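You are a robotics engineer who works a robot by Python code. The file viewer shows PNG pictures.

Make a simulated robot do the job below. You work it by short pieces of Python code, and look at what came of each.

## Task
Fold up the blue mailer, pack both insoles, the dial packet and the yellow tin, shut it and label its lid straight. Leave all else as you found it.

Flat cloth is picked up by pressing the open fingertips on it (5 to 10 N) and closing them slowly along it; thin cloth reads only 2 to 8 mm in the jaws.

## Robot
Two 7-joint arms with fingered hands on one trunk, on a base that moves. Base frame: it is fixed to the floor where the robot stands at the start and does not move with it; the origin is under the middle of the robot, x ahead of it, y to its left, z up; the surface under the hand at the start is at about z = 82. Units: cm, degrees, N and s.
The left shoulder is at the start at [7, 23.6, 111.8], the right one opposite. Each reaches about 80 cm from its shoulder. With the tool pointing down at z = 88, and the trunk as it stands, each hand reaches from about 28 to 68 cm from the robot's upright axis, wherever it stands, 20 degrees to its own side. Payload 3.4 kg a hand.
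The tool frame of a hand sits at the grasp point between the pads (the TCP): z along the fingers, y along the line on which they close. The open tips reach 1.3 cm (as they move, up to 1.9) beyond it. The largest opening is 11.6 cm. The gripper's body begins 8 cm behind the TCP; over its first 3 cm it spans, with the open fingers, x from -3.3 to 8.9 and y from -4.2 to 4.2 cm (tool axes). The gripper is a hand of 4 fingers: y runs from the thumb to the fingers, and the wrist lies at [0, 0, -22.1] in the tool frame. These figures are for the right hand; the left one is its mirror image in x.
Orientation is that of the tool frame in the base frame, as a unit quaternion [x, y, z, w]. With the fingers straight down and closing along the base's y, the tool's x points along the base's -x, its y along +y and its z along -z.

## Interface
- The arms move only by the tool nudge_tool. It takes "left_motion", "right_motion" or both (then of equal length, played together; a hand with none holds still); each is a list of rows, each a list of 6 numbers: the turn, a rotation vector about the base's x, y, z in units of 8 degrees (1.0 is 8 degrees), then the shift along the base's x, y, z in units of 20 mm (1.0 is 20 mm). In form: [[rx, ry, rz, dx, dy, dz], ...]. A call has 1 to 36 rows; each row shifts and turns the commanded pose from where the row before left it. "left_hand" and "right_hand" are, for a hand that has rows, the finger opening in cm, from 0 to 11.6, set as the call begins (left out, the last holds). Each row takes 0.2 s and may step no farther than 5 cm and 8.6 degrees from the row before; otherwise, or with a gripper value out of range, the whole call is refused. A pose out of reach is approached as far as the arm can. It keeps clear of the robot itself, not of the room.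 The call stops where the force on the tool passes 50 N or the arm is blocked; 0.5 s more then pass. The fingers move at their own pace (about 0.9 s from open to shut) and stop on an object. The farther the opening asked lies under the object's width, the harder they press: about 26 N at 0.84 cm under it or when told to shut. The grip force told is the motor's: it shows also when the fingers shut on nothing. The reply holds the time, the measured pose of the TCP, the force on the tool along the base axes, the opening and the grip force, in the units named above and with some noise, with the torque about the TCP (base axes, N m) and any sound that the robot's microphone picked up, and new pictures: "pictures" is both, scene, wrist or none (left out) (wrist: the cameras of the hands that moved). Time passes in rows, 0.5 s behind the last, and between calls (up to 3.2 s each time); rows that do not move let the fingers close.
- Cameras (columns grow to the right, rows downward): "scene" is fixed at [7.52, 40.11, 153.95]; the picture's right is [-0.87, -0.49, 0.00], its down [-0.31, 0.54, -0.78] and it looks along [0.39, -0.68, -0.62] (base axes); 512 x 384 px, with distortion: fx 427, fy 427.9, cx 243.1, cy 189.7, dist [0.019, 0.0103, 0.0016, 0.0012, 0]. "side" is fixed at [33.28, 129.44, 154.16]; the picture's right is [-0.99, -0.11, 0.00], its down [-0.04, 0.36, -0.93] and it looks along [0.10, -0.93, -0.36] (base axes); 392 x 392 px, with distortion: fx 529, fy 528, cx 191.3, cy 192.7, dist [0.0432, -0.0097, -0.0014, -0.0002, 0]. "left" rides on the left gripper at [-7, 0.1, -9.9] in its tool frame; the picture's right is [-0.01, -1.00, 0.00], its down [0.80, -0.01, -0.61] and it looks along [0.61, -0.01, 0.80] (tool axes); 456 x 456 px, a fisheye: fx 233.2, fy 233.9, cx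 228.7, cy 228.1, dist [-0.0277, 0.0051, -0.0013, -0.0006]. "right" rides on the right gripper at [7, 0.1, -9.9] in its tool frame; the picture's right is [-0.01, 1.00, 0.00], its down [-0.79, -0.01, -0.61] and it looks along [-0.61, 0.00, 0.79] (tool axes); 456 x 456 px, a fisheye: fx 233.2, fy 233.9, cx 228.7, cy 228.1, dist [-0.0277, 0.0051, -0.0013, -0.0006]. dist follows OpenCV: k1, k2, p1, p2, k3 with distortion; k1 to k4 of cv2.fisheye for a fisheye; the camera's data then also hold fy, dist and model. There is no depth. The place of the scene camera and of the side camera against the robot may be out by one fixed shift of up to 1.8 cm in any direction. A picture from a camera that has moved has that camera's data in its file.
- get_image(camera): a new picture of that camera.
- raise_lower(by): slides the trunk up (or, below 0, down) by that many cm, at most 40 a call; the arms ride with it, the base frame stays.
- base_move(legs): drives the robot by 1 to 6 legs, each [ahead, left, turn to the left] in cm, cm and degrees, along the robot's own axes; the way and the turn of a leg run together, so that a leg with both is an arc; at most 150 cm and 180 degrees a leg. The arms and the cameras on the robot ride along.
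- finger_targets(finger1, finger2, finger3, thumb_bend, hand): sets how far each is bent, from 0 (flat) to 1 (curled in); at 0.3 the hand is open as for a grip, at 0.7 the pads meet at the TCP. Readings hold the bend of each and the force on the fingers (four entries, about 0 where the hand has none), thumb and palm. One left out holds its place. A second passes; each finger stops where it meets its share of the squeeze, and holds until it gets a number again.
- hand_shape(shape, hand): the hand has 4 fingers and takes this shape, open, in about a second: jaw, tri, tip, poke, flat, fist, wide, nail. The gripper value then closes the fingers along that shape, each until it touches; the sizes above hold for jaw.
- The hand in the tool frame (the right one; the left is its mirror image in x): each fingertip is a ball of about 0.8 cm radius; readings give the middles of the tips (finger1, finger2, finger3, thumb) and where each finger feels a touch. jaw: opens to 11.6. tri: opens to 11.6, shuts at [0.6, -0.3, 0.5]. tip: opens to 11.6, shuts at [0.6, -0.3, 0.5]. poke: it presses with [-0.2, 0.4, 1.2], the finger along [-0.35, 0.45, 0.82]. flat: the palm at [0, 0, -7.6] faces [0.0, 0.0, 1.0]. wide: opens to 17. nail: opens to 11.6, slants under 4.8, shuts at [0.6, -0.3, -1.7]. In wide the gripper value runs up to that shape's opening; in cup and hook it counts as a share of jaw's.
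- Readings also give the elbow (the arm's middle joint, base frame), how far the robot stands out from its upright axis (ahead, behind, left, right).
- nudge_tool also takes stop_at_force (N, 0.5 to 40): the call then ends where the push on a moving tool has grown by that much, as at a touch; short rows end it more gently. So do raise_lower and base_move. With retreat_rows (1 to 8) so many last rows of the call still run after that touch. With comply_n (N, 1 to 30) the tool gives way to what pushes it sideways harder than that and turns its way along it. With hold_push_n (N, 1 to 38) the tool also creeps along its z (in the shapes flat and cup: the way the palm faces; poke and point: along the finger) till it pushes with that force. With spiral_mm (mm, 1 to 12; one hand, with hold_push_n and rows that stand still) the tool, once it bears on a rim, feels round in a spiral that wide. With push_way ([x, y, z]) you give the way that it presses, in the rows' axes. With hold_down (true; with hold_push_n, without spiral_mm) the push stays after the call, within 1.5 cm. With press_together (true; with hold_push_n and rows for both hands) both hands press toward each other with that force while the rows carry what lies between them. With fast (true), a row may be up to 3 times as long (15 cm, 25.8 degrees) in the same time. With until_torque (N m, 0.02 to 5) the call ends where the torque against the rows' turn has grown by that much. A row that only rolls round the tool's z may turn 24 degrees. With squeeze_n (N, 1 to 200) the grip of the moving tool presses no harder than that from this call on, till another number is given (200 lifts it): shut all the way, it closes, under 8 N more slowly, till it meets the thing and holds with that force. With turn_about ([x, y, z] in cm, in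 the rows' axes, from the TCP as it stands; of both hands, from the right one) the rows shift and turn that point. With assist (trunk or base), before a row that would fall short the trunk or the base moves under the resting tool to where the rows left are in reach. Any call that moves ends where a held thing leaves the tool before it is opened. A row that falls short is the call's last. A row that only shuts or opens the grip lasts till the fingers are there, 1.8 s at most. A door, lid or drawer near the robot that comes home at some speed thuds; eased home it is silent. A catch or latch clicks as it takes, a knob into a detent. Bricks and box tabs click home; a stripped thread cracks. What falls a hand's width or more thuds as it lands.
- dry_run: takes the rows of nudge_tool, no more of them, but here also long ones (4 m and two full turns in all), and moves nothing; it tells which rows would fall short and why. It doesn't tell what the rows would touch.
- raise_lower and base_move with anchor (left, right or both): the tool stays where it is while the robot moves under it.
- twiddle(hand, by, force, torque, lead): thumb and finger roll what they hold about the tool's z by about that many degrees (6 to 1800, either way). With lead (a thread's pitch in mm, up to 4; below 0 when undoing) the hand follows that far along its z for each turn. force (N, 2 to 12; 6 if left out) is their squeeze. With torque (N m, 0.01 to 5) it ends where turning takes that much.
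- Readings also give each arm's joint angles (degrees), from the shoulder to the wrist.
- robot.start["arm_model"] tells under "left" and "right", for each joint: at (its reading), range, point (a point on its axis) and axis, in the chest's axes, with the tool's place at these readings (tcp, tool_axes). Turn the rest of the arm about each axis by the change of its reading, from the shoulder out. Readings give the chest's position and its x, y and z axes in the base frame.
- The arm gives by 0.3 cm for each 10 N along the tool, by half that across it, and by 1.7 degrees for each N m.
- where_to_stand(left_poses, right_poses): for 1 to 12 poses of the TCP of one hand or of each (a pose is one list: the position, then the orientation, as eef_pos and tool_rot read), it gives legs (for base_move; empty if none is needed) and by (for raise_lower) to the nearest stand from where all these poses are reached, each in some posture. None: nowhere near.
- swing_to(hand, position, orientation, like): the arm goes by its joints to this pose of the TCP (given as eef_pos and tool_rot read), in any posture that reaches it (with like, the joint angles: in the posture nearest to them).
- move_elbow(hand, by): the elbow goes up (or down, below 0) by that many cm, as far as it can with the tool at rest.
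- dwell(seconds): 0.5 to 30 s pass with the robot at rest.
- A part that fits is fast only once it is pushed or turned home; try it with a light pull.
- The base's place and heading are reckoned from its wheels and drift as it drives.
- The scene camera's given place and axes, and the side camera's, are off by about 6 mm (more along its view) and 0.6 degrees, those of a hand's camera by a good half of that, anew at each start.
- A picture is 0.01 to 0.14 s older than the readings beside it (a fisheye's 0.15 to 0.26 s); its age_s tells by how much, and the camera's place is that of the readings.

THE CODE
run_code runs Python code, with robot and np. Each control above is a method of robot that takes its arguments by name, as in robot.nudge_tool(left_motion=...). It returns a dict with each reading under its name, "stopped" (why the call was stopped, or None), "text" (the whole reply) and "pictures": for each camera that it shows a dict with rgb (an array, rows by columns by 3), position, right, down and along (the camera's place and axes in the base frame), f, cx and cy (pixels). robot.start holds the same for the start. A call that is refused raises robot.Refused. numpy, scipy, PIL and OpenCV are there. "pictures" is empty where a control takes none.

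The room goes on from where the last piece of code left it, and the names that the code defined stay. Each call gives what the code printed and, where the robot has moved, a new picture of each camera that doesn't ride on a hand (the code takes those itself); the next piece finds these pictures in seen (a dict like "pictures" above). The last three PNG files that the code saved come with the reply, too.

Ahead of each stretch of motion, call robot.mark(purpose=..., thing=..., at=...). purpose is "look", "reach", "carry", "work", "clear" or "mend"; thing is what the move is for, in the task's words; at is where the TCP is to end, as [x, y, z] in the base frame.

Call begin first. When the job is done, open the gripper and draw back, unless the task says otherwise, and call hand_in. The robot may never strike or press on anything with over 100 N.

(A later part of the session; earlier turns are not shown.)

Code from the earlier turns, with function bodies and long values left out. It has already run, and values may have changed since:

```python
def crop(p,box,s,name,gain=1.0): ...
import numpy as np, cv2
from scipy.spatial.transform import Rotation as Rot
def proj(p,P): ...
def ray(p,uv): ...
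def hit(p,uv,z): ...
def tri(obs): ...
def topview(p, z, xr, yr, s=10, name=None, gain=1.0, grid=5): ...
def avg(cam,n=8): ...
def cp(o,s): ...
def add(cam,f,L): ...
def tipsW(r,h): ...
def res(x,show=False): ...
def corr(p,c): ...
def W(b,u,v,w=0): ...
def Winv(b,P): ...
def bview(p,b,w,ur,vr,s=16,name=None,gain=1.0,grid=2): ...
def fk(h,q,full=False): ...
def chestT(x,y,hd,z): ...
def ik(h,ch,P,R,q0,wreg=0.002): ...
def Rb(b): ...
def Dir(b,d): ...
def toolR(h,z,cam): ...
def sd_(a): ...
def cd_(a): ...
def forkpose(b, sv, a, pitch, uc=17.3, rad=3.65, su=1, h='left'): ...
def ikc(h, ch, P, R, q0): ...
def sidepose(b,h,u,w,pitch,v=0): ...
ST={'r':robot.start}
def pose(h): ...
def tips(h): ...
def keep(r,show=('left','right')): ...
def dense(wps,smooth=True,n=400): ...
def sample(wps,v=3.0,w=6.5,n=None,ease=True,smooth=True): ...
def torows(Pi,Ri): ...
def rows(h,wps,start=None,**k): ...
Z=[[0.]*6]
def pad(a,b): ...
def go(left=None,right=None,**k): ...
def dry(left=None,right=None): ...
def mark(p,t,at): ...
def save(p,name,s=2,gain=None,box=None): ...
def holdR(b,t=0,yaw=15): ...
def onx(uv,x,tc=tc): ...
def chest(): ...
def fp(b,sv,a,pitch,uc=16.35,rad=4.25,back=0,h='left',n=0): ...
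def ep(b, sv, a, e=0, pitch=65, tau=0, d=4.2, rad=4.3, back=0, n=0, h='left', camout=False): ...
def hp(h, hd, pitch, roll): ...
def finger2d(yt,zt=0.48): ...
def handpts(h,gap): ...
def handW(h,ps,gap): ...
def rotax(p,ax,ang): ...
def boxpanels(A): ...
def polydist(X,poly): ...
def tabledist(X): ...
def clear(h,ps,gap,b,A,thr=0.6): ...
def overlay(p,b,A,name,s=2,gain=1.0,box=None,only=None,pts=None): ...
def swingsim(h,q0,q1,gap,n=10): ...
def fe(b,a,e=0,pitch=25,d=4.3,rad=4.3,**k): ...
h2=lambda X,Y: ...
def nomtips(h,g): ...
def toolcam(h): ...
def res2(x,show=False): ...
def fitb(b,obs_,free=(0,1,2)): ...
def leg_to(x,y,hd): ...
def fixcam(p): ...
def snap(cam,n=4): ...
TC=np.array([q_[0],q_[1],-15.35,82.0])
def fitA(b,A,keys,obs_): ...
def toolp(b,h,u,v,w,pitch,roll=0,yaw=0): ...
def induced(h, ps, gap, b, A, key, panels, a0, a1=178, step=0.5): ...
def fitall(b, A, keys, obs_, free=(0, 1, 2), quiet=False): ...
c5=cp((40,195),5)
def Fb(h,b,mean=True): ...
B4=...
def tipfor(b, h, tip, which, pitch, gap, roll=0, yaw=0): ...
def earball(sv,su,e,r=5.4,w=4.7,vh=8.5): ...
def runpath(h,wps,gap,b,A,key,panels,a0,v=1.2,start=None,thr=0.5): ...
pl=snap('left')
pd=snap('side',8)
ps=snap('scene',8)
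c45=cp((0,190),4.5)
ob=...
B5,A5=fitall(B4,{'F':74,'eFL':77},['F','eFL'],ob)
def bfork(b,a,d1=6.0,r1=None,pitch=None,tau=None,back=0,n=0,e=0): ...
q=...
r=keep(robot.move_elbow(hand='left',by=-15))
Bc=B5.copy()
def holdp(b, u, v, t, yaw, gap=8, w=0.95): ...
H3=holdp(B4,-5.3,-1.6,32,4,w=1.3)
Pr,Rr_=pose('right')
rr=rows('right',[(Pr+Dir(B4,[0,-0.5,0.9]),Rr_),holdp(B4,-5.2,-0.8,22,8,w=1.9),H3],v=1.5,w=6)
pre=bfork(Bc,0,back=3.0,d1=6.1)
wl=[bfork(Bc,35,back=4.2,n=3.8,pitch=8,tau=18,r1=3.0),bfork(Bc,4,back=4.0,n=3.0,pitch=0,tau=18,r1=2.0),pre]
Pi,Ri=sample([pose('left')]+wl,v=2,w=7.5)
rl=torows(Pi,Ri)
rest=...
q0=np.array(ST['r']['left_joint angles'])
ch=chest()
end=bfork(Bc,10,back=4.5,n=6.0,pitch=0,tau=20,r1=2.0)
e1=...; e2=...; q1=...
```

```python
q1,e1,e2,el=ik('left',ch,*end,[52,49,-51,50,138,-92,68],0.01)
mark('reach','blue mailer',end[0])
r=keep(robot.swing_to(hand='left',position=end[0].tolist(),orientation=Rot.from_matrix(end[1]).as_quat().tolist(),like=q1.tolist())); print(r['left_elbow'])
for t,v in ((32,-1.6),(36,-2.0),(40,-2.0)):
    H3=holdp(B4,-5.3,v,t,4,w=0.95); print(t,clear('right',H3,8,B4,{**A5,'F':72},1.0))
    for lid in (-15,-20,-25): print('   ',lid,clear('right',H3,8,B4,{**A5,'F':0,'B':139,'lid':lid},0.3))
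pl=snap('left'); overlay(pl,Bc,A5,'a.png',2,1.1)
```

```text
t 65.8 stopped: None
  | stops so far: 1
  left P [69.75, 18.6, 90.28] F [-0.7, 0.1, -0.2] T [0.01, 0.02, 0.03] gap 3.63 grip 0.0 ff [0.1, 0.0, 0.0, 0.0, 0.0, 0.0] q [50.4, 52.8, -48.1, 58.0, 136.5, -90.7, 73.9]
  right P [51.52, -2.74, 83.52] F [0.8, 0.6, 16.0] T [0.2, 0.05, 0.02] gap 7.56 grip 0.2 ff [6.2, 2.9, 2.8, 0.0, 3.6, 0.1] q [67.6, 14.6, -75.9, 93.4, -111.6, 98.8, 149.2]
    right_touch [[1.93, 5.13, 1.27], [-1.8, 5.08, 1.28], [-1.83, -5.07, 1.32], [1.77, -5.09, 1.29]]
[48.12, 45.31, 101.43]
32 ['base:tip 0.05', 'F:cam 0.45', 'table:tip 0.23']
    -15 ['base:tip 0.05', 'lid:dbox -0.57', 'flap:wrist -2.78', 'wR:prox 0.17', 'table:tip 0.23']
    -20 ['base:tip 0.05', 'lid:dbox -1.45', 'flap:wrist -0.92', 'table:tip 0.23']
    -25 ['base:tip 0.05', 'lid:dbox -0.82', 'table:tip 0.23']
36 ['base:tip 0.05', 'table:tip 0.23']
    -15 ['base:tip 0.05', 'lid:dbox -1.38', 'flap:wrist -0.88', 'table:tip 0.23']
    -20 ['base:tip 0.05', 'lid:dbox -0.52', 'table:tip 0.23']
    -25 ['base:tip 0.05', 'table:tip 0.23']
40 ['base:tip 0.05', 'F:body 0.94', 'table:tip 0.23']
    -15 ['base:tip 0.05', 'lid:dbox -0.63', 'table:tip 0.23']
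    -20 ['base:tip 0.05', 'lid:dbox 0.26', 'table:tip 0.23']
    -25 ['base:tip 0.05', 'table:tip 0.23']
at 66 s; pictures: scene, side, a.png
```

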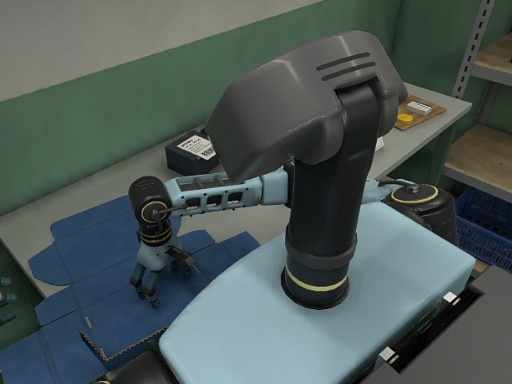

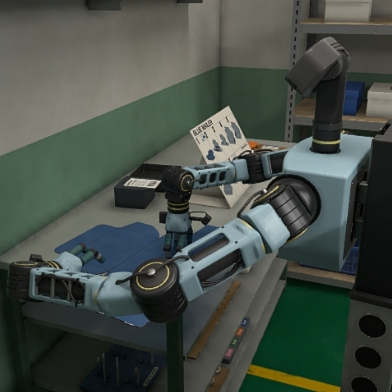

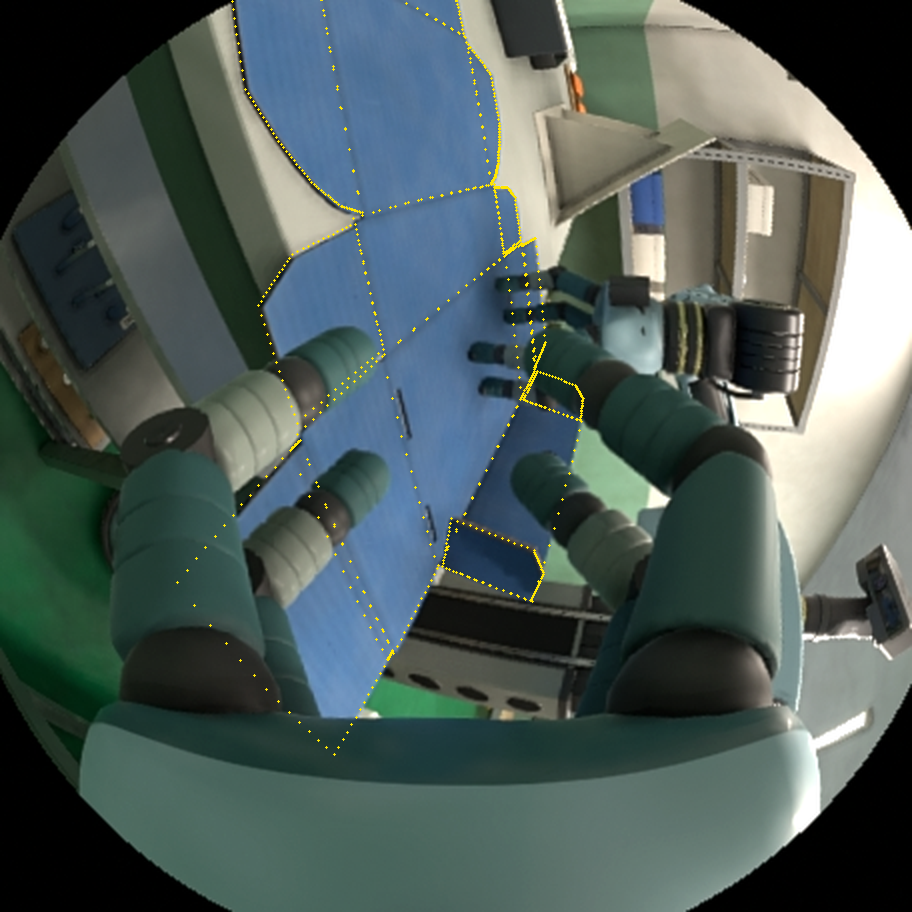

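```python
H3=holdp(B4,-5.3,-2.0,40,4,w=1.35)
Pr,Rr_=pose('right')
Pi,Ri=sample([pose('right'),(Pr+Dir(B4,[0,-0.8,1.0]),Rr_),holdp(B4,-5.2,-1.6,20,10,w=2.4),holdp(B4,-5.3,-2.0,33,5,w=2.0),H3],v=1.5,w=6)
for P_,R_ in zip(Pi,Ri): print(Winv(B4,P_).round(1),[c for c in clear('right',(P_,R_.as_matrix()),8,B4,{**A5,'F':73},1.2) if not c.startswith('table')])
rr=torows(Pi,Ri)
pre=bfork(Bc,0,back=3.0,d1=6.1); gb=bfork(Bc,0,d1=6.1)
Pi,Ri=sample([pose('left'),bfork(Bc,2,back=4.0,n=2.8,pitch=0,tau=18,r1=1.9),bfork(Bc,0,back=2.8,d1=6.1,n=-0.3),gb],v=1.6,w=6)
for P_,R_ in zip(Pi,Ri): print(Winv(Bc,P_).round(1),clear('left',(P_,R_.as_matrix()),3.0,Bc,A5,1.0))
rl=torows(Pi,Ri)
rest=rows('left',[bfork(Bc,a_) for a_ in (25,50,80,110,130,146)],start=gb,v=3,w=8.4)
d=dry(left=rl+rest,right=rr)
```

```text
[-4.1  2.7  1.4] ['base:tip -0.00']
[-4.1  2.3  2. ] ['base:tip 0.59']
[-4.3  1.5  2.7] ['base:tip 1.19']
[-4.5  0.9  3.1] []
[-4.7  0.4  3.4] []
[-4.9 -0.   3.5] []
[-5.1 -0.3  3.5] []
[-5.2 -0.6  3.5] ['base:tip 1.15']
[-5.2 -0.8  3.2] ['base:tip 0.79']
[-5.2 -0.9  2.9] ['base:tip 0.45', 'F:body 1.00']
[23.1 10.4  8.2] []
[23.1 10.7  7.5] []
[23.  11.3  6.1] []
[22.7 11.6  4.6] []
[22.4 11.7  3.1] []
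[22.1 11.6  1.6] []
[21.2 11.5  0.5] []
[19.7 11.5  0.2] ['iL:body 0.96']
[18.9 11.5  0.2] ['iL:body 0.73', 'table:tip 0.70']
dry [26, 26] right hand would fall short: row 9 (row 9: joint 5, 7 at its end (1 is at the shoulder); short by 0.4 cm and 3.0 degrees; another posture of the arm reaches the last pose; with assist the robot looks for a place from which the rows are in reach)
left fingertips at the last pose, as now bent (base frame): [[61.4, 14.0, 87.4], [64.7, 14.8, 85.6], [62.2, 17.7, 82.4], [58.9, 16.8, 84.1]]
right fingertips at the last pose, as now bent (base frame): [[48.4, 2.4, 82.9], [51.1, 1.3, 85.3], [47.8, -7.2, 85.3], [45.1, -6.3, 82.9]]
at 66 s; pictures: scene, side
```

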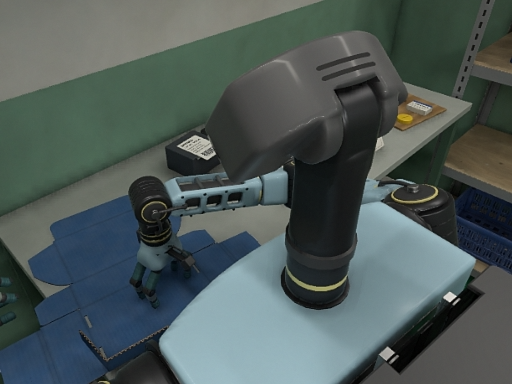

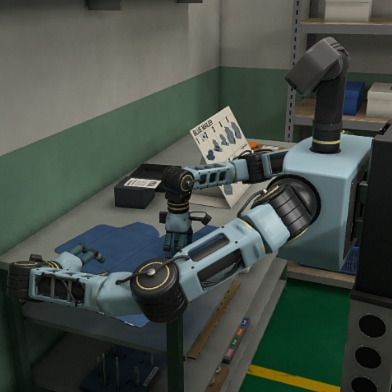

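```python
for t,yw,v in ((37,10,-2.2),(38,14,-2.3)):
    H3=holdp(B4,-5.3,v,t,yw,w=1.35); Hc=holdp(B4,-5.3,v,t,yw,w=0.95)
    Pi,Ri=sample([pose('right'),(Pr+Dir(B4,[0,-0.8,1.0]),Rr_),holdp(B4,-5.2,-1.7,20,15,w=2.3),holdp(B4,-5.3,v,31,yw+1,w=1.9),H3],v=1.5,w=6)
    print([ [c for c in clear('right',(P_,R_.as_matrix()),7,B4,{**A5,'F':73},1.0) if c[0] in 'Fe'] for P_,R_ in zip(Pi,Ri)])
    for lid in (-20,-25,-30): print('   ',lid,clear('right',Hc,7,B4,{**A5,'F':0,'B':140,'lid':lid},0.3))
    rr=torows(Pi,Ri); d=robot.dry_run(right_motion=rr); print(d['text'])
    if t==37: keepH=(H3,rr)
```

```text
[[], [], [], [], [], [], [], [], [], []]
    -20 ['base:tip 0.05', 'lid:dbox -0.46', 'table:tip 0.23']
    -25 ['base:tip 0.05', 'table:tip 0.23']
    -30 ['base:tip 0.05', 'table:tip 0.23']
every row is in reach
right fingertips at the last pose, as now bent (base frame): [[47.7, 2.6, 82.9], [50.6, 1.8, 85.2], [48.3, -7.0, 85.2], [45.4, -6.4, 82.9]]
[[], [], [], [], [], [], [], [], [], ['F:body 0.79']]
    -20 ['base:tip 0.05', 'lid:dbox -0.21', 'table:tip 0.23']
    -25 ['base:tip 0.05', 'table:tip 0.23']
    -30 ['base:tip 0.05', 'table:tip 0.23']
every row is in reach
right fingertips at the last pose, as now bent (base frame): [[47.4, 2.8, 82.9], [50.3, 2.1, 85.2], [48.6, -6.9, 85.2], [45.6, -6.4, 82.9]]
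at 66 s; pictures: scene, side
```

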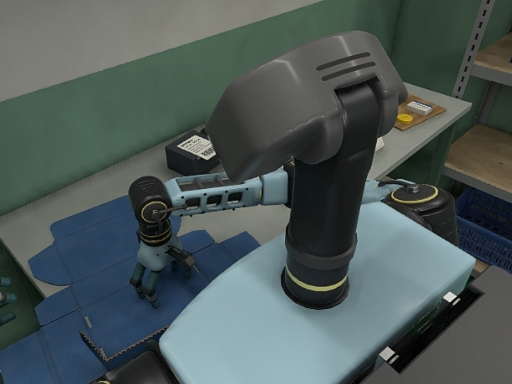

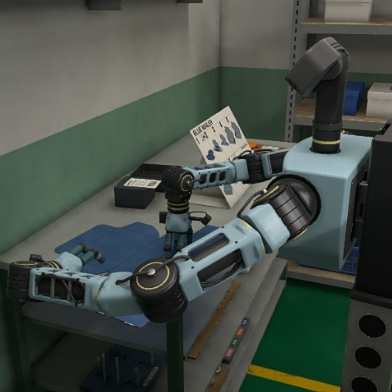

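```python
H3=holdp(B4,-5.3,-2.2,37,10,w=1.75)
Pr,Rr_=pose('right')
rr=rows('right',[(Pr+Dir(B4,[0,-0.5,1.3]),Rr_),holdp(B4,-5.2,-1.7,20,15,w=2.6),holdp(B4,-5.3,-2.2,31,11,w=2.2),H3],v=1.5,w=6)
mark('reach','blue mailer',gb[0])
r=go(left=rl,right=rr,left_hand=3.0)
r=go(right=Z*7,hold_push_n=15,hold_down=True,push_way=[0,0,-1])
pl=snap('left'); overlay(pl,Bc,A5,'a.png',2,1.1)
print(Winv(Bc,tips('left')).round(2),Winv(Bc,tips('right')).round(2))
```

```text
t 68.6 stopped: None
  | left joints allow a turn about the tool's z of: [250.0, -100.0]
  | right joints allow a turn about the tool's z of: [0.0, -360.0]
  | stops so far: 1
  left P [69.16, 14.24, 82.3] F [-0.8, 0.0, 0.1] T [0.01, 0.01, 0.0] gap 3.0 grip 0.1 ff [0.1, 0.1, 0.0, 0.1, 0.0, 0.1] q [50.5, 38.3, -51.2, 39.9, 132.3, -92.9, 72.2]
  right P [47.62, -2.19, 84.91] F [0.8, 0.8, -0.6] T [0.0, 0.02, 0.0] gap 7.95 grip 0.1 ff [0.0, 0.0, 0.0, 0.0, 0.1, 0.1] q [52.7, 22.3, -81.6, 128.2, -160.1, 103.9, 172.6]
t 70.3 stopped: None
  | right joints allow a turn about the tool's z of: [0.0, -350.0]
  | stops so far: 1
  left P [69.02, 14.16, 82.35] F [-0.1, -0.9, 0.0] T [0.0, 0.01, -0.02] gap 3.0 grip 0.1 ff [0.1, 0.0, 0.0, 0.0, 0.0, 0.1] q [50.6, 38.2, -51.2, 39.9, 132.2, -92.9, 72.2]
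    left_mean force [-0.18, 0.17, 0.11]
  right P [47.73, -2.17, 84.63] F [1.6, -1.6, 13.5] T [0.3, 0.08, 0.02] gap 7.9 grip 0.0 ff [9.5, 0.0, 0.0, 0.0, 4.3, 0.0] q [52.2, 22.7, -81.5, 128.1, -160.4, 103.0, 172.7]
    right_mean force [0.85, -1.25, 13.58]
    right_touch [[2.33, 5.26, 1.17], None, None, [2.27, -5.27, 1.11]]
[[19.13 13.49 -2.18]
 [19.1   9.64 -2.13]
 [17.66  9.71  2.26]
 [17.75 13.41  2.3 ]] [[-0.5  -2.69  1.04]
 [-0.02  0.26  3.28]
 [-9.49  1.98  3.17]
 [-9.93 -1.    1.06]]
at 70 s; pictures: scene, side, a.png
```

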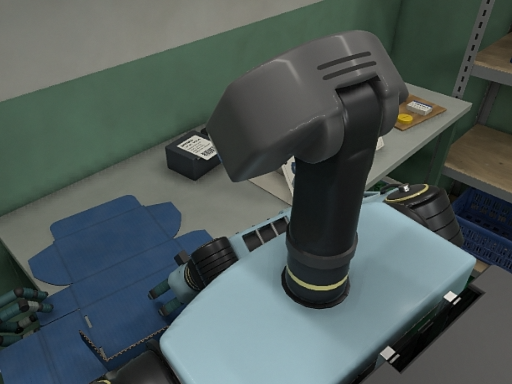

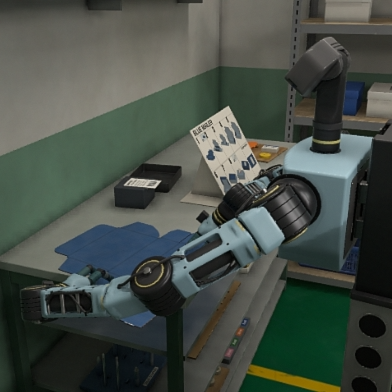

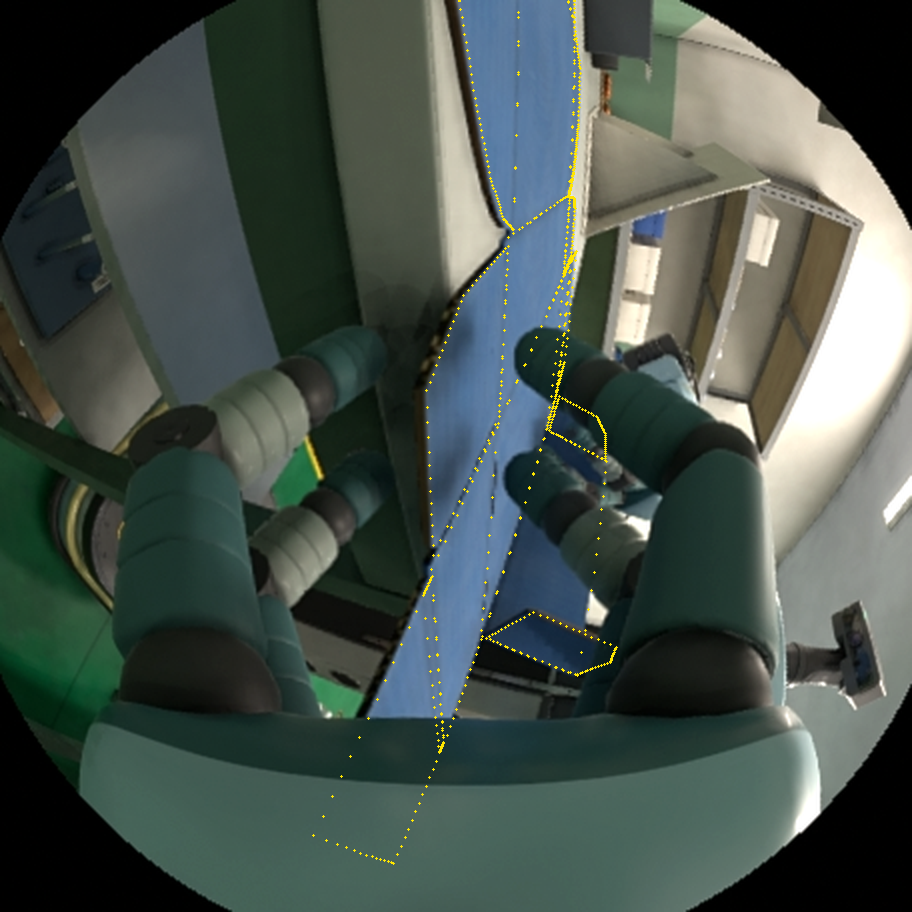

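```python
wp=[bfork(Bc,a_,d1=d1) for a_,d1 in ((12,6.05),(25,6.0),(50,5.9),(80,5.8),(108,5.8))]
mark('work','blue mailer',wp[-1][0])
r=go(left=Z*2+rows('left',wp,v=1.5,w=6.5)+Z*2,left_hand=0.45); print(Fb('left',Bc),Rb(Bc).T@r['left_wrist_torque'])
pl=snap('left'); overlay(pl,Bc,{**A5,'B':103},'a.png',2,1.1,only=['B','eBL','base','lid','wL'])
pd=snap('side',8); overlay(pd,Bc,{**A5,'B':103},'c.png',4,1.4,box=(40,130,280,345),only=['B','eBL','base','lid','wL','wR','flap'])
```

```text
t 75.9 stopped: None
  | left joints allow a turn about the tool's z of: [170.0, -180.0]
  | stops so far: 1
  left P [63.92, 14.98, 86.77] F [2.5, 1.5, -0.3] T [0.07, 0.09, 0.09] gap 0.56 grip 0.1 ff [3.6, 0.1, 2.0, 0.0, 0.0, 0.0] q [40.8, 56.7, -42.0, 83.6, 118.5, -81.5, -6.8]
    left_mean force [3.35, 1.8, -2.04]
    left_touch [[-1.87, 0.38, 0.67], None, [1.95, -0.15, 0.37], None]
  right P [47.63, -2.1, 84.66] F [-0.3, -2.6, 14.7] T [0.18, 0.14, 0.22] gap 7.93 grip 0.0 ff [9.6, 0.1, 0.1, 0.1, 5.6, 0.0] q [52.4, 23.1, -81.4, 128.6, -160.0, 102.8, 172.1]
    right_mean force [-2.05, -1.87, 13.18]
    right_touch [[2.31, 5.53, 1.21], None, None, [2.35, -5.32, 1.22]]
[ 3.06  2.26 -2.04] [0.11131318 0.02468554 0.09      ]
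at 76 s; pictures: scene, side, a.png, c.png
```

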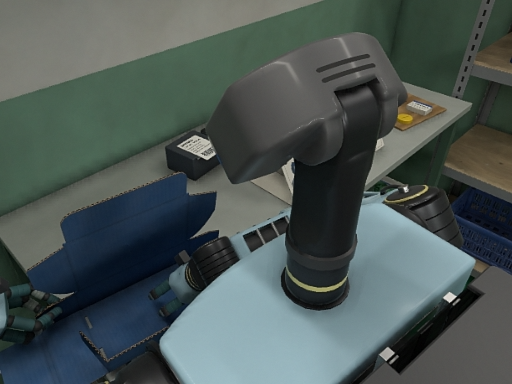

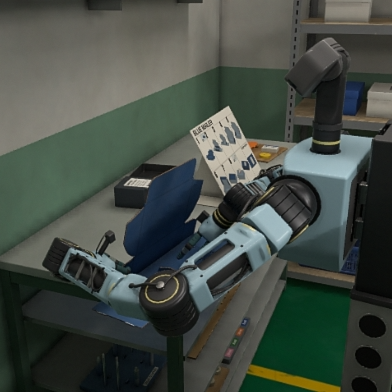

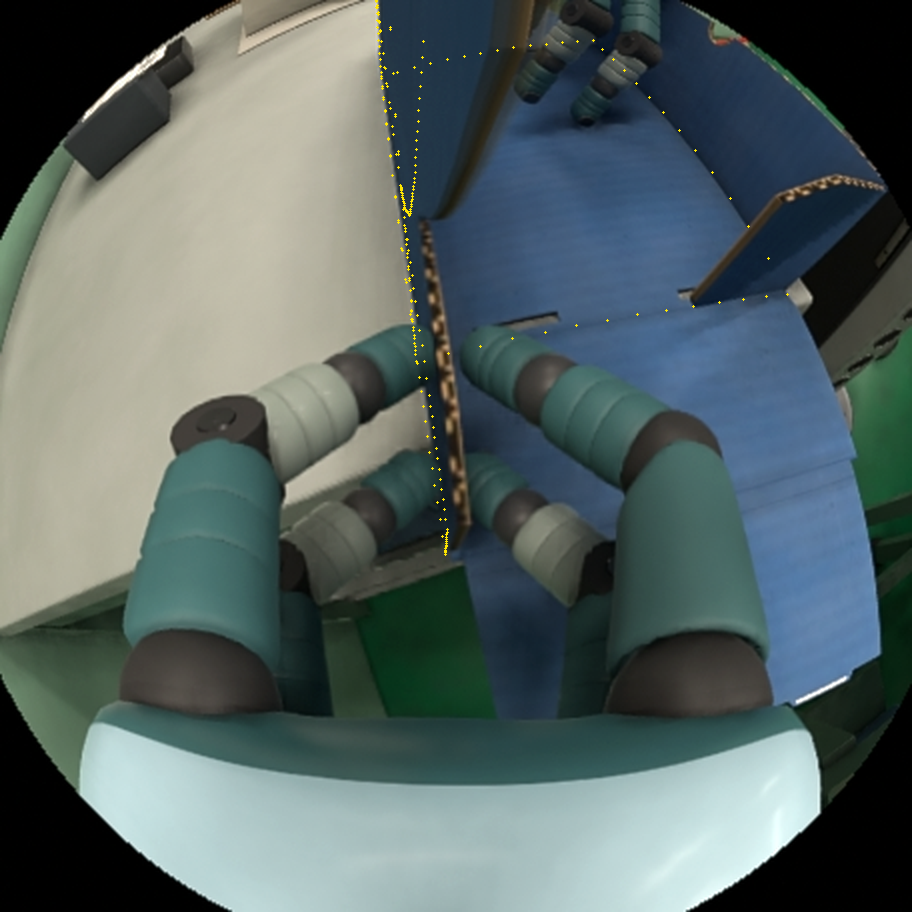

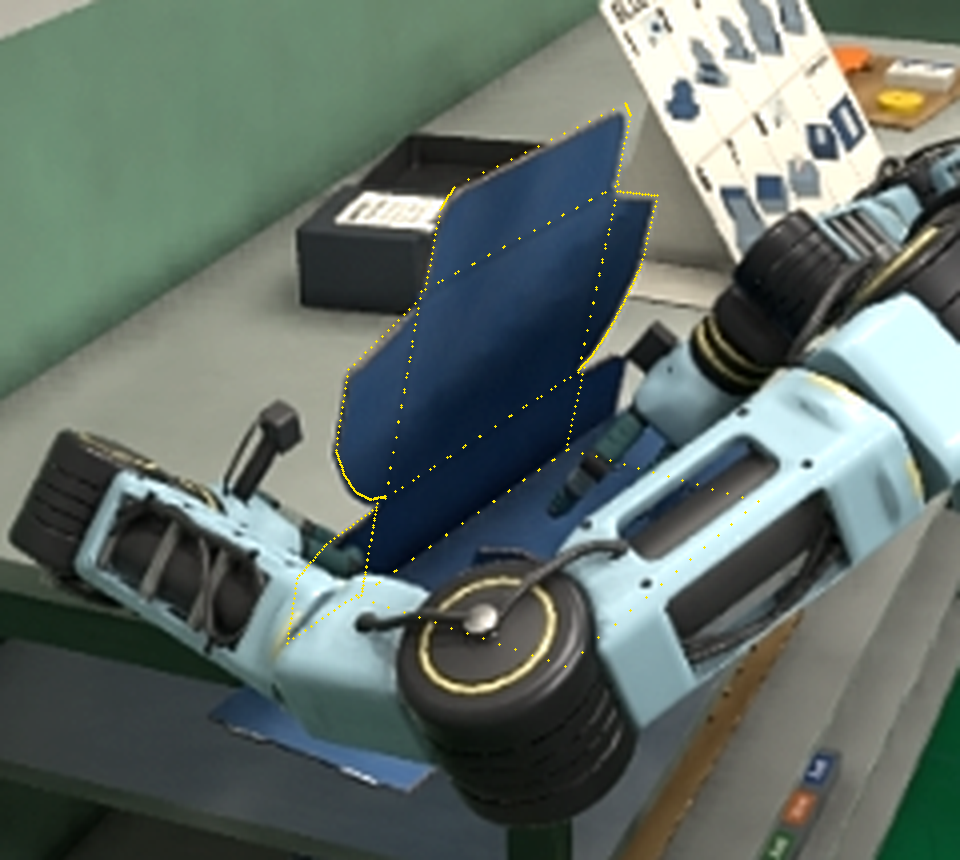

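```python
wp=[bfork(Bc,a_,d1=5.8) for a_ in (125,137,147)]
mark('work','blue mailer',wp[-1][0])
r=go(left=rows('left',wp,v=1.0,w=4.5)+Z*5,until_torque=0.45); print(Fb('left',Bc),Rb(Bc).T@r['left_wrist_torque'],Winv(Bc,tips('left')).round(2))
pl=snap('left'); overlay(pl,Bc,{**A5,'B':138,'lid':-20},'a.png',2,1.1,only=['B','eBL','base','lid','wL'])
pd=snap('side',8); overlay(pd,Bc,{**A5,'B':138,'lid':-20},'c.png',4,1.4,box=(40,130,280,345),only=['B','eBL','base','lid','wL','wR','flap'])
```

```text
t 79.5 stopped: None
  | left joints allow a turn about the tool's z of: [140.0, -210.0]
  | stops so far: 1
  left P [61.82, 16.37, 85.46] F [6.5, 0.1, 12.3] T [-0.18, 0.28, 0.13] gap 0.49 grip 0.1 ff [13.9, 0.1, 1.4, 0.1, 0.1, 0.0] q [20.8, 71.8, -34.0, 104.4, 120.0, -55.4, -36.4]
    left_mean force [5.71, 0.73, 10.6]
    left_touch [[-2.01, 0.87, 0.73], None, [1.98, -0.41, 0.27], None]
  right P [47.6, -2.04, 84.63] F [0.9, 1.5, 13.0] T [0.05, 0.22, 0.08] gap 8.12 grip 0.1 ff [6.7, 0.0, 0.0, 0.0, 7.7, 0.1] q [52.3, 22.7, -81.5, 128.1, -160.2, 103.0, 172.2]
    right_mean force [0.15, 0.79, 15.92]
    right_touch [[2.36, 5.25, 1.2], None, None, [2.29, -5.37, 1.3]]
[ 3.11  4.85 10.6 ] [ 0.17586833 -0.28261339  0.13      ] [[15.74  3.92  4.77]
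 [18.09  6.25  2.76]
 [18.71  4.87  1.51]
 [16.68  2.32  3.27]]
at 79 s; pictures: scene, side, a.png, c.png
```

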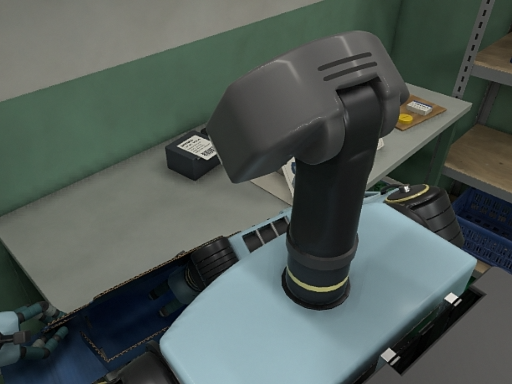

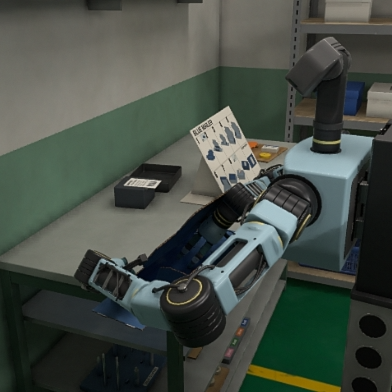

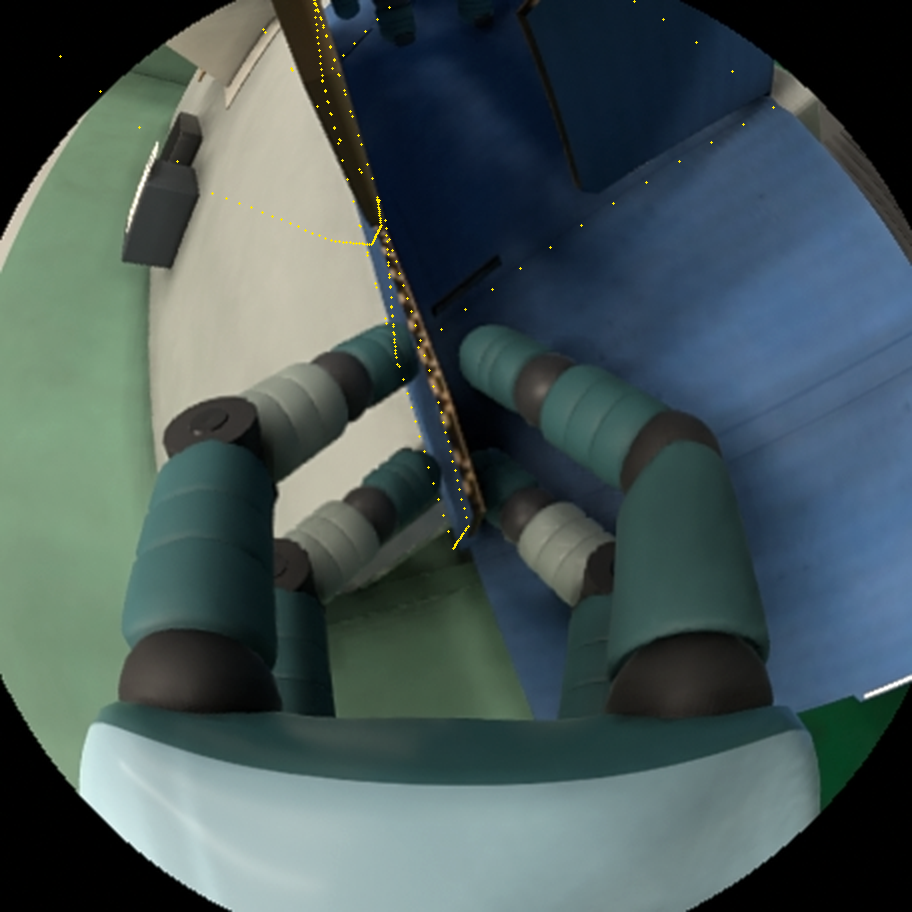

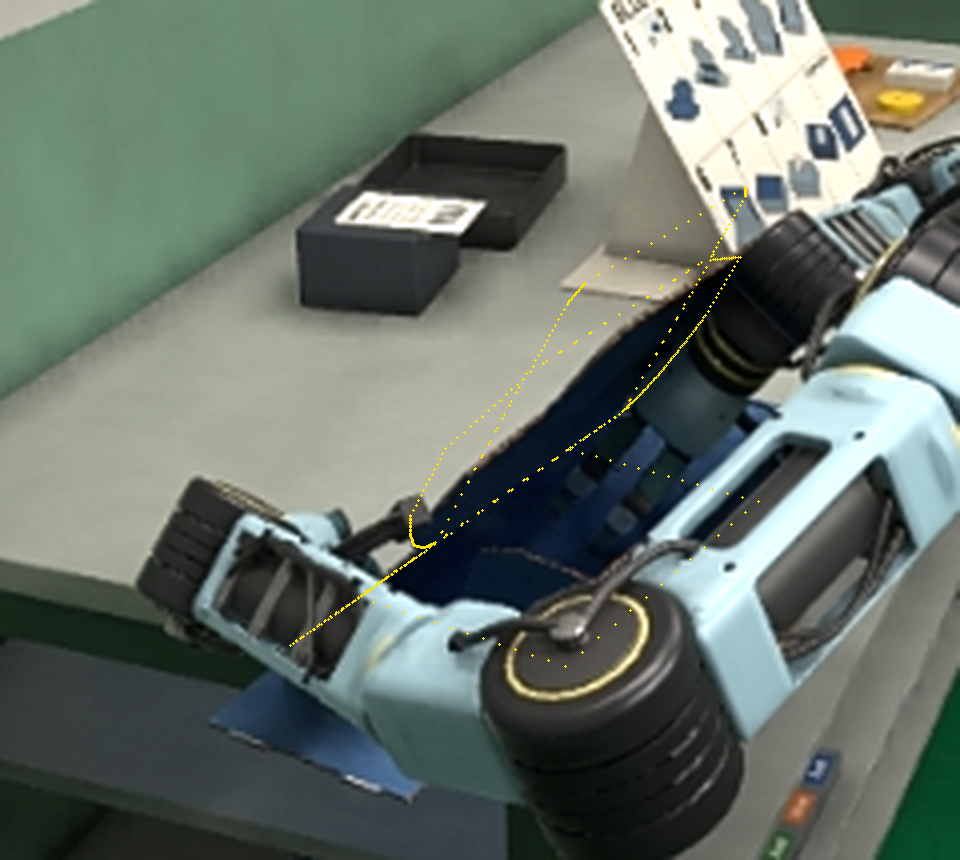

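```python
r=keep(robot.dwell(seconds=8),show=('left',)); print(Fb('left',Bc))
wp=[bfork(Bc,125,d1=5.8),bfork(Bc,100,d1=5.9,pitch=36,tau=-4,r1=2.6)]
mark('work','blue mailer',wp[-1][0])
r=go(left=rows('left',wp,v=1.5,w=6.5))
w2=[bfork(Bc,88,d1=6.2,pitch=36,tau=0,r1=1.9,n=-0.6)]
r=go(left=rows('left',w2,v=1.2,w=5)+Z*3,left_hand=3.4); print(Fb('left',Bc),Winv(Bc,tips('left')).round(2))
pl=snap('left'); overlay(pl,Bc,{**A5,'B':72,'lid':-5},'a.png',2,1.1,only=['B','eBL','base','lid','wL'])
pd=snap('side',8); overlay(pd,Bc,{**A5,'B':72,'lid':-5},'c.png',4,1.4,box=(40,130,280,345),only=['B','eBL','base','lid','wL','wR','flap'])
```

```text
t 87.5 stopped: None
  | stops so far: 1
  left P [61.79, 16.2, 85.45] F [7.1, -3.1, 13.1] T [-0.11, 0.32, 0.27] gap 0.53 grip 0.1 ff [18.2, 0.0, 4.1, 0.1, 0.0, 0.0] q [21.0, 71.7, -34.1, 104.5, 119.8, -55.3, -35.9]
    left_mean force [7.2, -3.49, 12.54]
    left_touch [[-1.91, 0.55, 0.57], None, [1.86, -0.53, 0.33], None]
[-0.07  8.   12.54]
t 89.7 stopped: None
  | left joints allow a turn about the tool's z of: [170.0, -180.0]
  | stops so far: 1
  left P [64.43, 15.07, 86.12] F [-0.4, 0.0, 3.4] T [-0.01, 0.1, 0.01] gap 0.3 grip 0.1 ff [3.7, 0.2, 1.2, 0.0, 2.1, 0.1] q [39.8, 56.4, -41.9, 83.3, 117.7, -79.3, -1.7]
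    left_touch [[-1.73, 0.11, 0.29], None, [1.82, -0.13, 0.28], [-1.88, -0.19, 0.41]]
  right P [47.56, -2.06, 84.59] F [-1.0, 0.5, 17.2] T [0.17, 0.18, 0.1] gap 8.0 grip 0.0 ff [9.8, 0.0, 0.1, 0.2, 7.1, 0.1] q [52.2, 22.7, -81.4, 128.1, -160.2, 102.8, 172.2]
    right_touch [[2.34, 5.26, 1.2], None, None, [2.33, -5.39, 1.18]]
t 92.1 stopped: None
  | left joints allow a turn about the tool's z of: [180.0, -170.0]
  | stops so far: 1
  left P [66.06, 14.45, 85.61] F [-0.6, 0.5, 0.3] T [-0.01, -0.01, 0.0] gap 3.39 grip 0.0 ff [0.0, 0.0, 0.0, 0.0, 0.0, 0.0] q [44.9, 51.5, -44.3, 75.0, 116.5, -83.6, 6.9]
    left_mean force [-0.14, -0.13, -0.22]
  right P [47.59, -2.13, 84.7] F [-2.9, 1.6, 14.1] T [0.1, 0.22, -0.04] gap 8.06 grip 0.1 ff [7.7, 0.0, 0.0, 0.0, 6.7, 0.1] q [52.2, 22.7, -81.4, 128.2, -160.2, 103.2, 172.3]
    right_mean force [-1.99, 1.4, 14.44]
    right_touch [[2.3, 5.39, 1.23], None, None, [2.33, -5.18, 1.35]]
[-0.18 -0.07 -0.22] [[16.31 11.35  4.69]
 [18.52 11.25  1.53]
 [18.61  6.21  1.81]
 [16.35  6.26  4.76]]
at 92 s; pictures: scene, side, a.png, c.png
```

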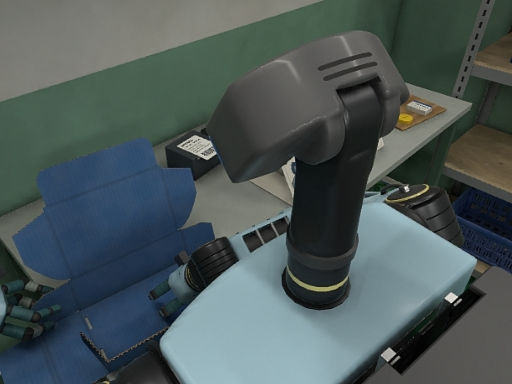

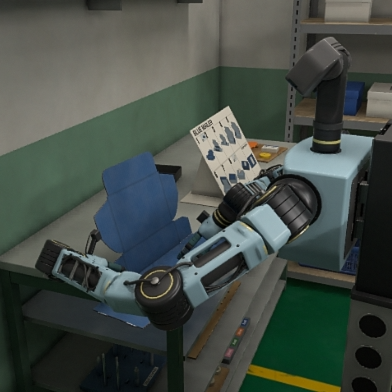

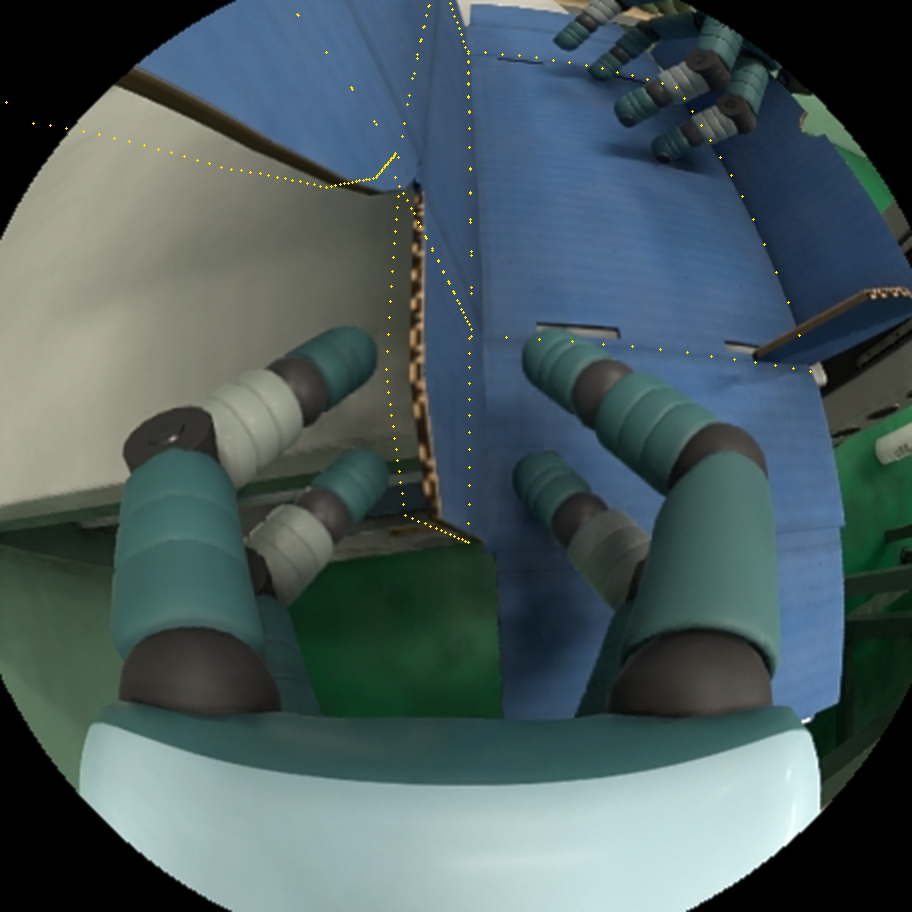

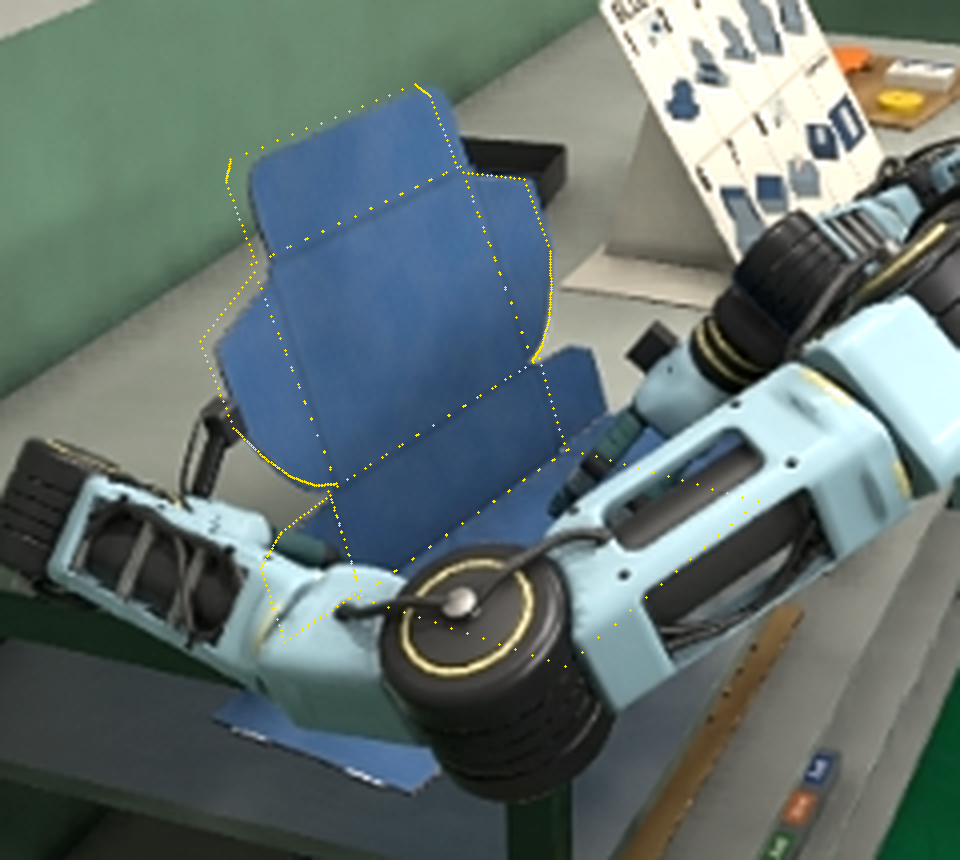

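```python
c4=cp((40,130),4)
ob=[(pl,'base',(12.07,5.83),h2(537,327)),(pl,'base',(12.07,2.58),h2(619,333)),(pl,'base',(12.07,-2.58),h2(725,346)),(pl,'base',(-12.07,5.83),h2(499,59)),(pl,'base',(-12.07,2.58),h2(543,62)),
(pl,'B',(12.35,15.2),h2(417,187)),(pl,'eBL',(19.87,13.45),h2(433,515)),(pl,'eFL',(19.87,-13.45),h2(868,291)),(pl,'eFL',(19.87,-8.4),h2(754,357)),
(pd,'wL',(17.92,27.84),c4(216,343)),(pd,'wR',(-17.92,27.84),c4(535,183)),(pd,'eBR',(-19.87,13.45),c4(590,349)),(pd,'base',(27.82,7.37),c4(211,717))]
B6,A6=fitall(Bc,{**A5,'B':74},['F','eFL','B','eBL','lid'],ob)
def bwp(b,r_=4.8,w=4.7,gap=3.3):
    return [tipfor(b,'left',earball(1,1,e,r=r_,w=w,vh=vh),1,pt,gap,roll=ro) for e,pt,vh,ro in [(10,36,9.0,0),(30,38,8.7,0),(55,44,8.4,-4),(80,52,8.4,-6),(110,63,8.8,-8),(132,69,9.3,-8),(150,70,9.9,-8)]]
wp=bwp(B6)
rw=runpath('left',wp,3.3,B6,{**A6,'B':80,'lid':0},'eBL',['eBL'],0,thr=0.8)
d=dry(left=rw)
```

```text
fit [ 50.39   2.13 -24.65  82.13] {'F': 69.9, 'eFL': 75.8, 'B': 73.8, 'eBL': 0.4, 'lid': -2.3}
 res [0.1, -0.0, 0.0, -0.1, 0.8, -0.4, -0.4, -1.1, 0.4, -0.2, -0.4, -2.5, 0.1, 1.6, 0.3, 0.8, -0.6, -0.8, 0.1, -0.4, -0.3, -1.4, 2.3, -0.3, 0.6, -0.5]
[17.7  9.1  3.5] 0.0 ['eBL:tip 0.77'] 15.9
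[18.1  8.6  3.5] 0.0 [] 16.0
[18.6  7.5  3.4] 0.0 ['eBL:tip 0.25', 'oL:tip 0.76'] 16.2
[18.7  6.4  3.4] 11.0 ['eBL:tip 0.01', 'oL:tip 0.73'] 16.0
[18.7  5.2  3.5] 25.0 ['eBL:tip 0.03', 'oL:tip 0.79'] 15.6
[18.2  4.   3.5] 39.0 ['eBL:tip 0.01', 'oL:tip 0.78'] 14.9
[17.7  3.   3.5] 53.0 ['eBL:tip 0.01', 'oL:tip 0.74'] 14.2
[17.   2.   3.5] 66.0 ['eFL:tip 0.71', 'eBL:tip -0.00', 'oL:tip 0.79'] 13.3
[15.9  1.5  3.6] 80.0 ['eFL:dist -0.39', 'eBL:tip 0.02'] 12.1
[14.8  1.4  3.8] 94.0 ['eFL:dist -0.80', 'eBL:tip 0.01'] 10.9
[13.6  1.6  3.9] 109.0 ['eFL:prox -0.73', 'eBL:tip 0.05'] 9.8
[12.6  2.1  4.1] 124.0 ['eFL:dist -0.35', 'eBL:tip 0.05'] 8.8
[11.6  2.9  4.1] 140.0 ['eFL:prox -0.72', 'eBL:dist -0.01'] 7.9
[10.9  3.8  4.2] 162.0 ['eFL:prox -0.13', 'B:dist 0.68', 'eBL:dist -0.00', 'lid:prox 0.27', 'wL:prox 0.28'] 7.3
[10.6  4.3  4.2] 173.0 ['eFL:prox 0.44', 'B:prox 0.18', 'eBL:dist 0.02', 'lid:prox -0.24', 'wL:prox -0.25'] 7.2
dry [14] every row is in reach
left fingertips at the last pose, as now bent (base frame): [[60.2, 7.1, 86.8], [61.8, 10.2, 85.5], [57.3, 12.3, 84.9], [55.7, 9.2, 86.1]]
at 92 s; pictures: scene, side
```

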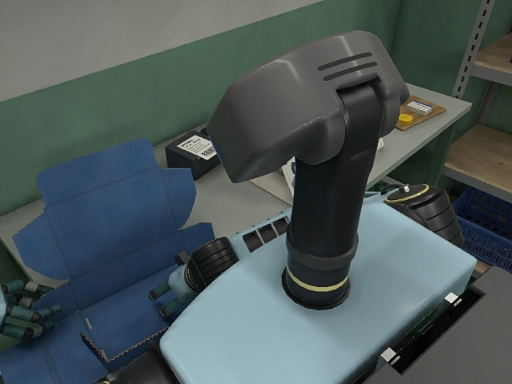

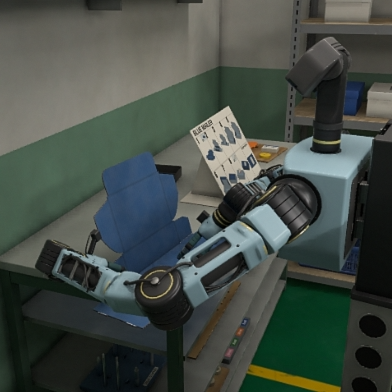

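```python
lib7=r'''
def np_(b,h,u,v,w,pitch,yaw=0,roll=0):
    # camera toward the front; (u,v,w) is the middle between the tips; yaw>0: the tool points more toward +v; roll>0 turns the camera up
    su=1 if h=='left' else -1
    z=np.array([-su*cd_(pitch),0,-sd_(pitch)]); up=np.array([-su*sd_(pitch),0,cd_(pitch)]); c=np.array([0,-1.,0])*cd_(roll)+up*sd_(roll)
    Rz=Rot.from_rotvec([0,0,-su*np.radians(yaw)]).as_matrix(); z=Rz@z; c=Rz@c
    return W(b,*(np.array([u,v,w])-0.48*z)),toolR(h,Dir(b,z),Dir(b,c))
'''
open('lib.py','a').write(lib7); exec(lib7)
out=np_(B6,'left',22.3,10.2,4.2,36,roll=60)
Pi,Ri=sample([pose('left'),np_(B6,'left',20.8,9.2,3.7,36,roll=85),out],v=2,w=7)
for P_,R_ in zip(Pi,Ri): print(Winv(B6,P_).round(1),clear('left',(P_,R_.as_matrix()),3.3,B6,A6,0.7))
r_out=torows(Pi,Ri)
wp=[np_(B6,'left',21.3,12.3,4.6,38,roll=25),np_(B6,'left',19.3,11.9,4.6,40,roll=0),np_(B6,'left',18.2,8.6,4.6,42),np_(B6,'left',16.6,5.0,4.6,45),np_(B6,'left',13.8,2.4,4.6,48),np_(B6,'left',11.2,2.2,4.6,50),np_(B6,'left',9.2,3.5,4.6,52),np_(B6,'left',8.4,4.6,4.6,52)]
rw=runpath('left',wp,0.3,B6,{**A6,'B':76,'lid':-2},'eBL',['eBL'],0,thr=0.8,start=out,v=1.5)
d=dry(left=r_out+rw)
```

```text
[17.7  9.1  3.5] []
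[18.6  9.1  3.6] []
[20.4  9.1  3.8] []
[21.5  9.3  4.1] []
[22.   9.6  4.2] []
[22.3  9.8  4.3] []
[22.6 10.1  4.4] []
[22.7 10.2  4.5] []
[22.7 10.2  4.5] 0.0 ['eBL:tip 0.61'] 21.6
[22.7 10.5  4.5] 0.0 ['eBL:tip 0.73'] 21.7
[22.6 11.   4.6] 0.0 [] 21.9
[22.5 11.4  4.7] 0.0 [] 21.9
[22.3 11.8  4.8] 0.0 [] 21.9
[22.1 12.   4.9] 0.0 [] 21.7
[21.8 12.2  4.9] 0.0 [] 21.6
[21.4 12.4  4.9] 0.0 ['eBL:tip 0.80'] 21.3
[20.9 12.4  4.9] 0.0 ['eBL:tip 0.60'] 20.8
[20.3 12.4  4.9] 0.0 ['eBL:tip 0.33'] 20.3
[19.8 12.1  4.9] 0.0 ['eBL:dist -0.00'] 19.8
[19.5 11.3  4.9] 10.0 ['eBL:dist 0.06'] 19.1
[19.   9.9  4.9] 24.0 ['eBL:dist 0.01'] 18.1
[18.5  8.5  4.9] 38.0 ['eBL:dist -0.01'] 17.1
[17.9  7.1  4.9] 51.0 ['eBL:dist 0.01'] 16.1
[17.3  5.8  4.9] 62.0 ['eBL:dist 0.01'] 15.1
[16.6  4.4  4.9] 71.0 ['eBL:dist -0.01'] 14.1
[15.6  3.3  4.9] 80.0 ['eBL:tip 0.03'] 12.8
[14.4  2.5  5. ] 89.0 ['eBL:tip -0.01'] 11.4
[12.9  2.1  5. ] 105.0 ['eBL:tip 0.01'] 9.8
[11.5  2.2  5. ] 121.0 ['eBL:tip 0.05'] 8.4
[10.2  3.   5. ] 137.0 ['eBL:tip 0.05'] 7.4
[9.1 4.  5. ] 152.0 ['eBL:tip 0.01'] 6.7
[8.7 4.6 5. ] 160.0 ['eBL:tip 0.04'] 6.6
dry [30] every row is in reach
left fingertips at the last pose, as now bent (base frame): [[55.5, 6.7, 88.3], [59.0, 5.1, 88.3], [60.6, 8.8, 85.3], [57.3, 10.3, 85.2]]
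at 92 s; pictures: scene, side
```

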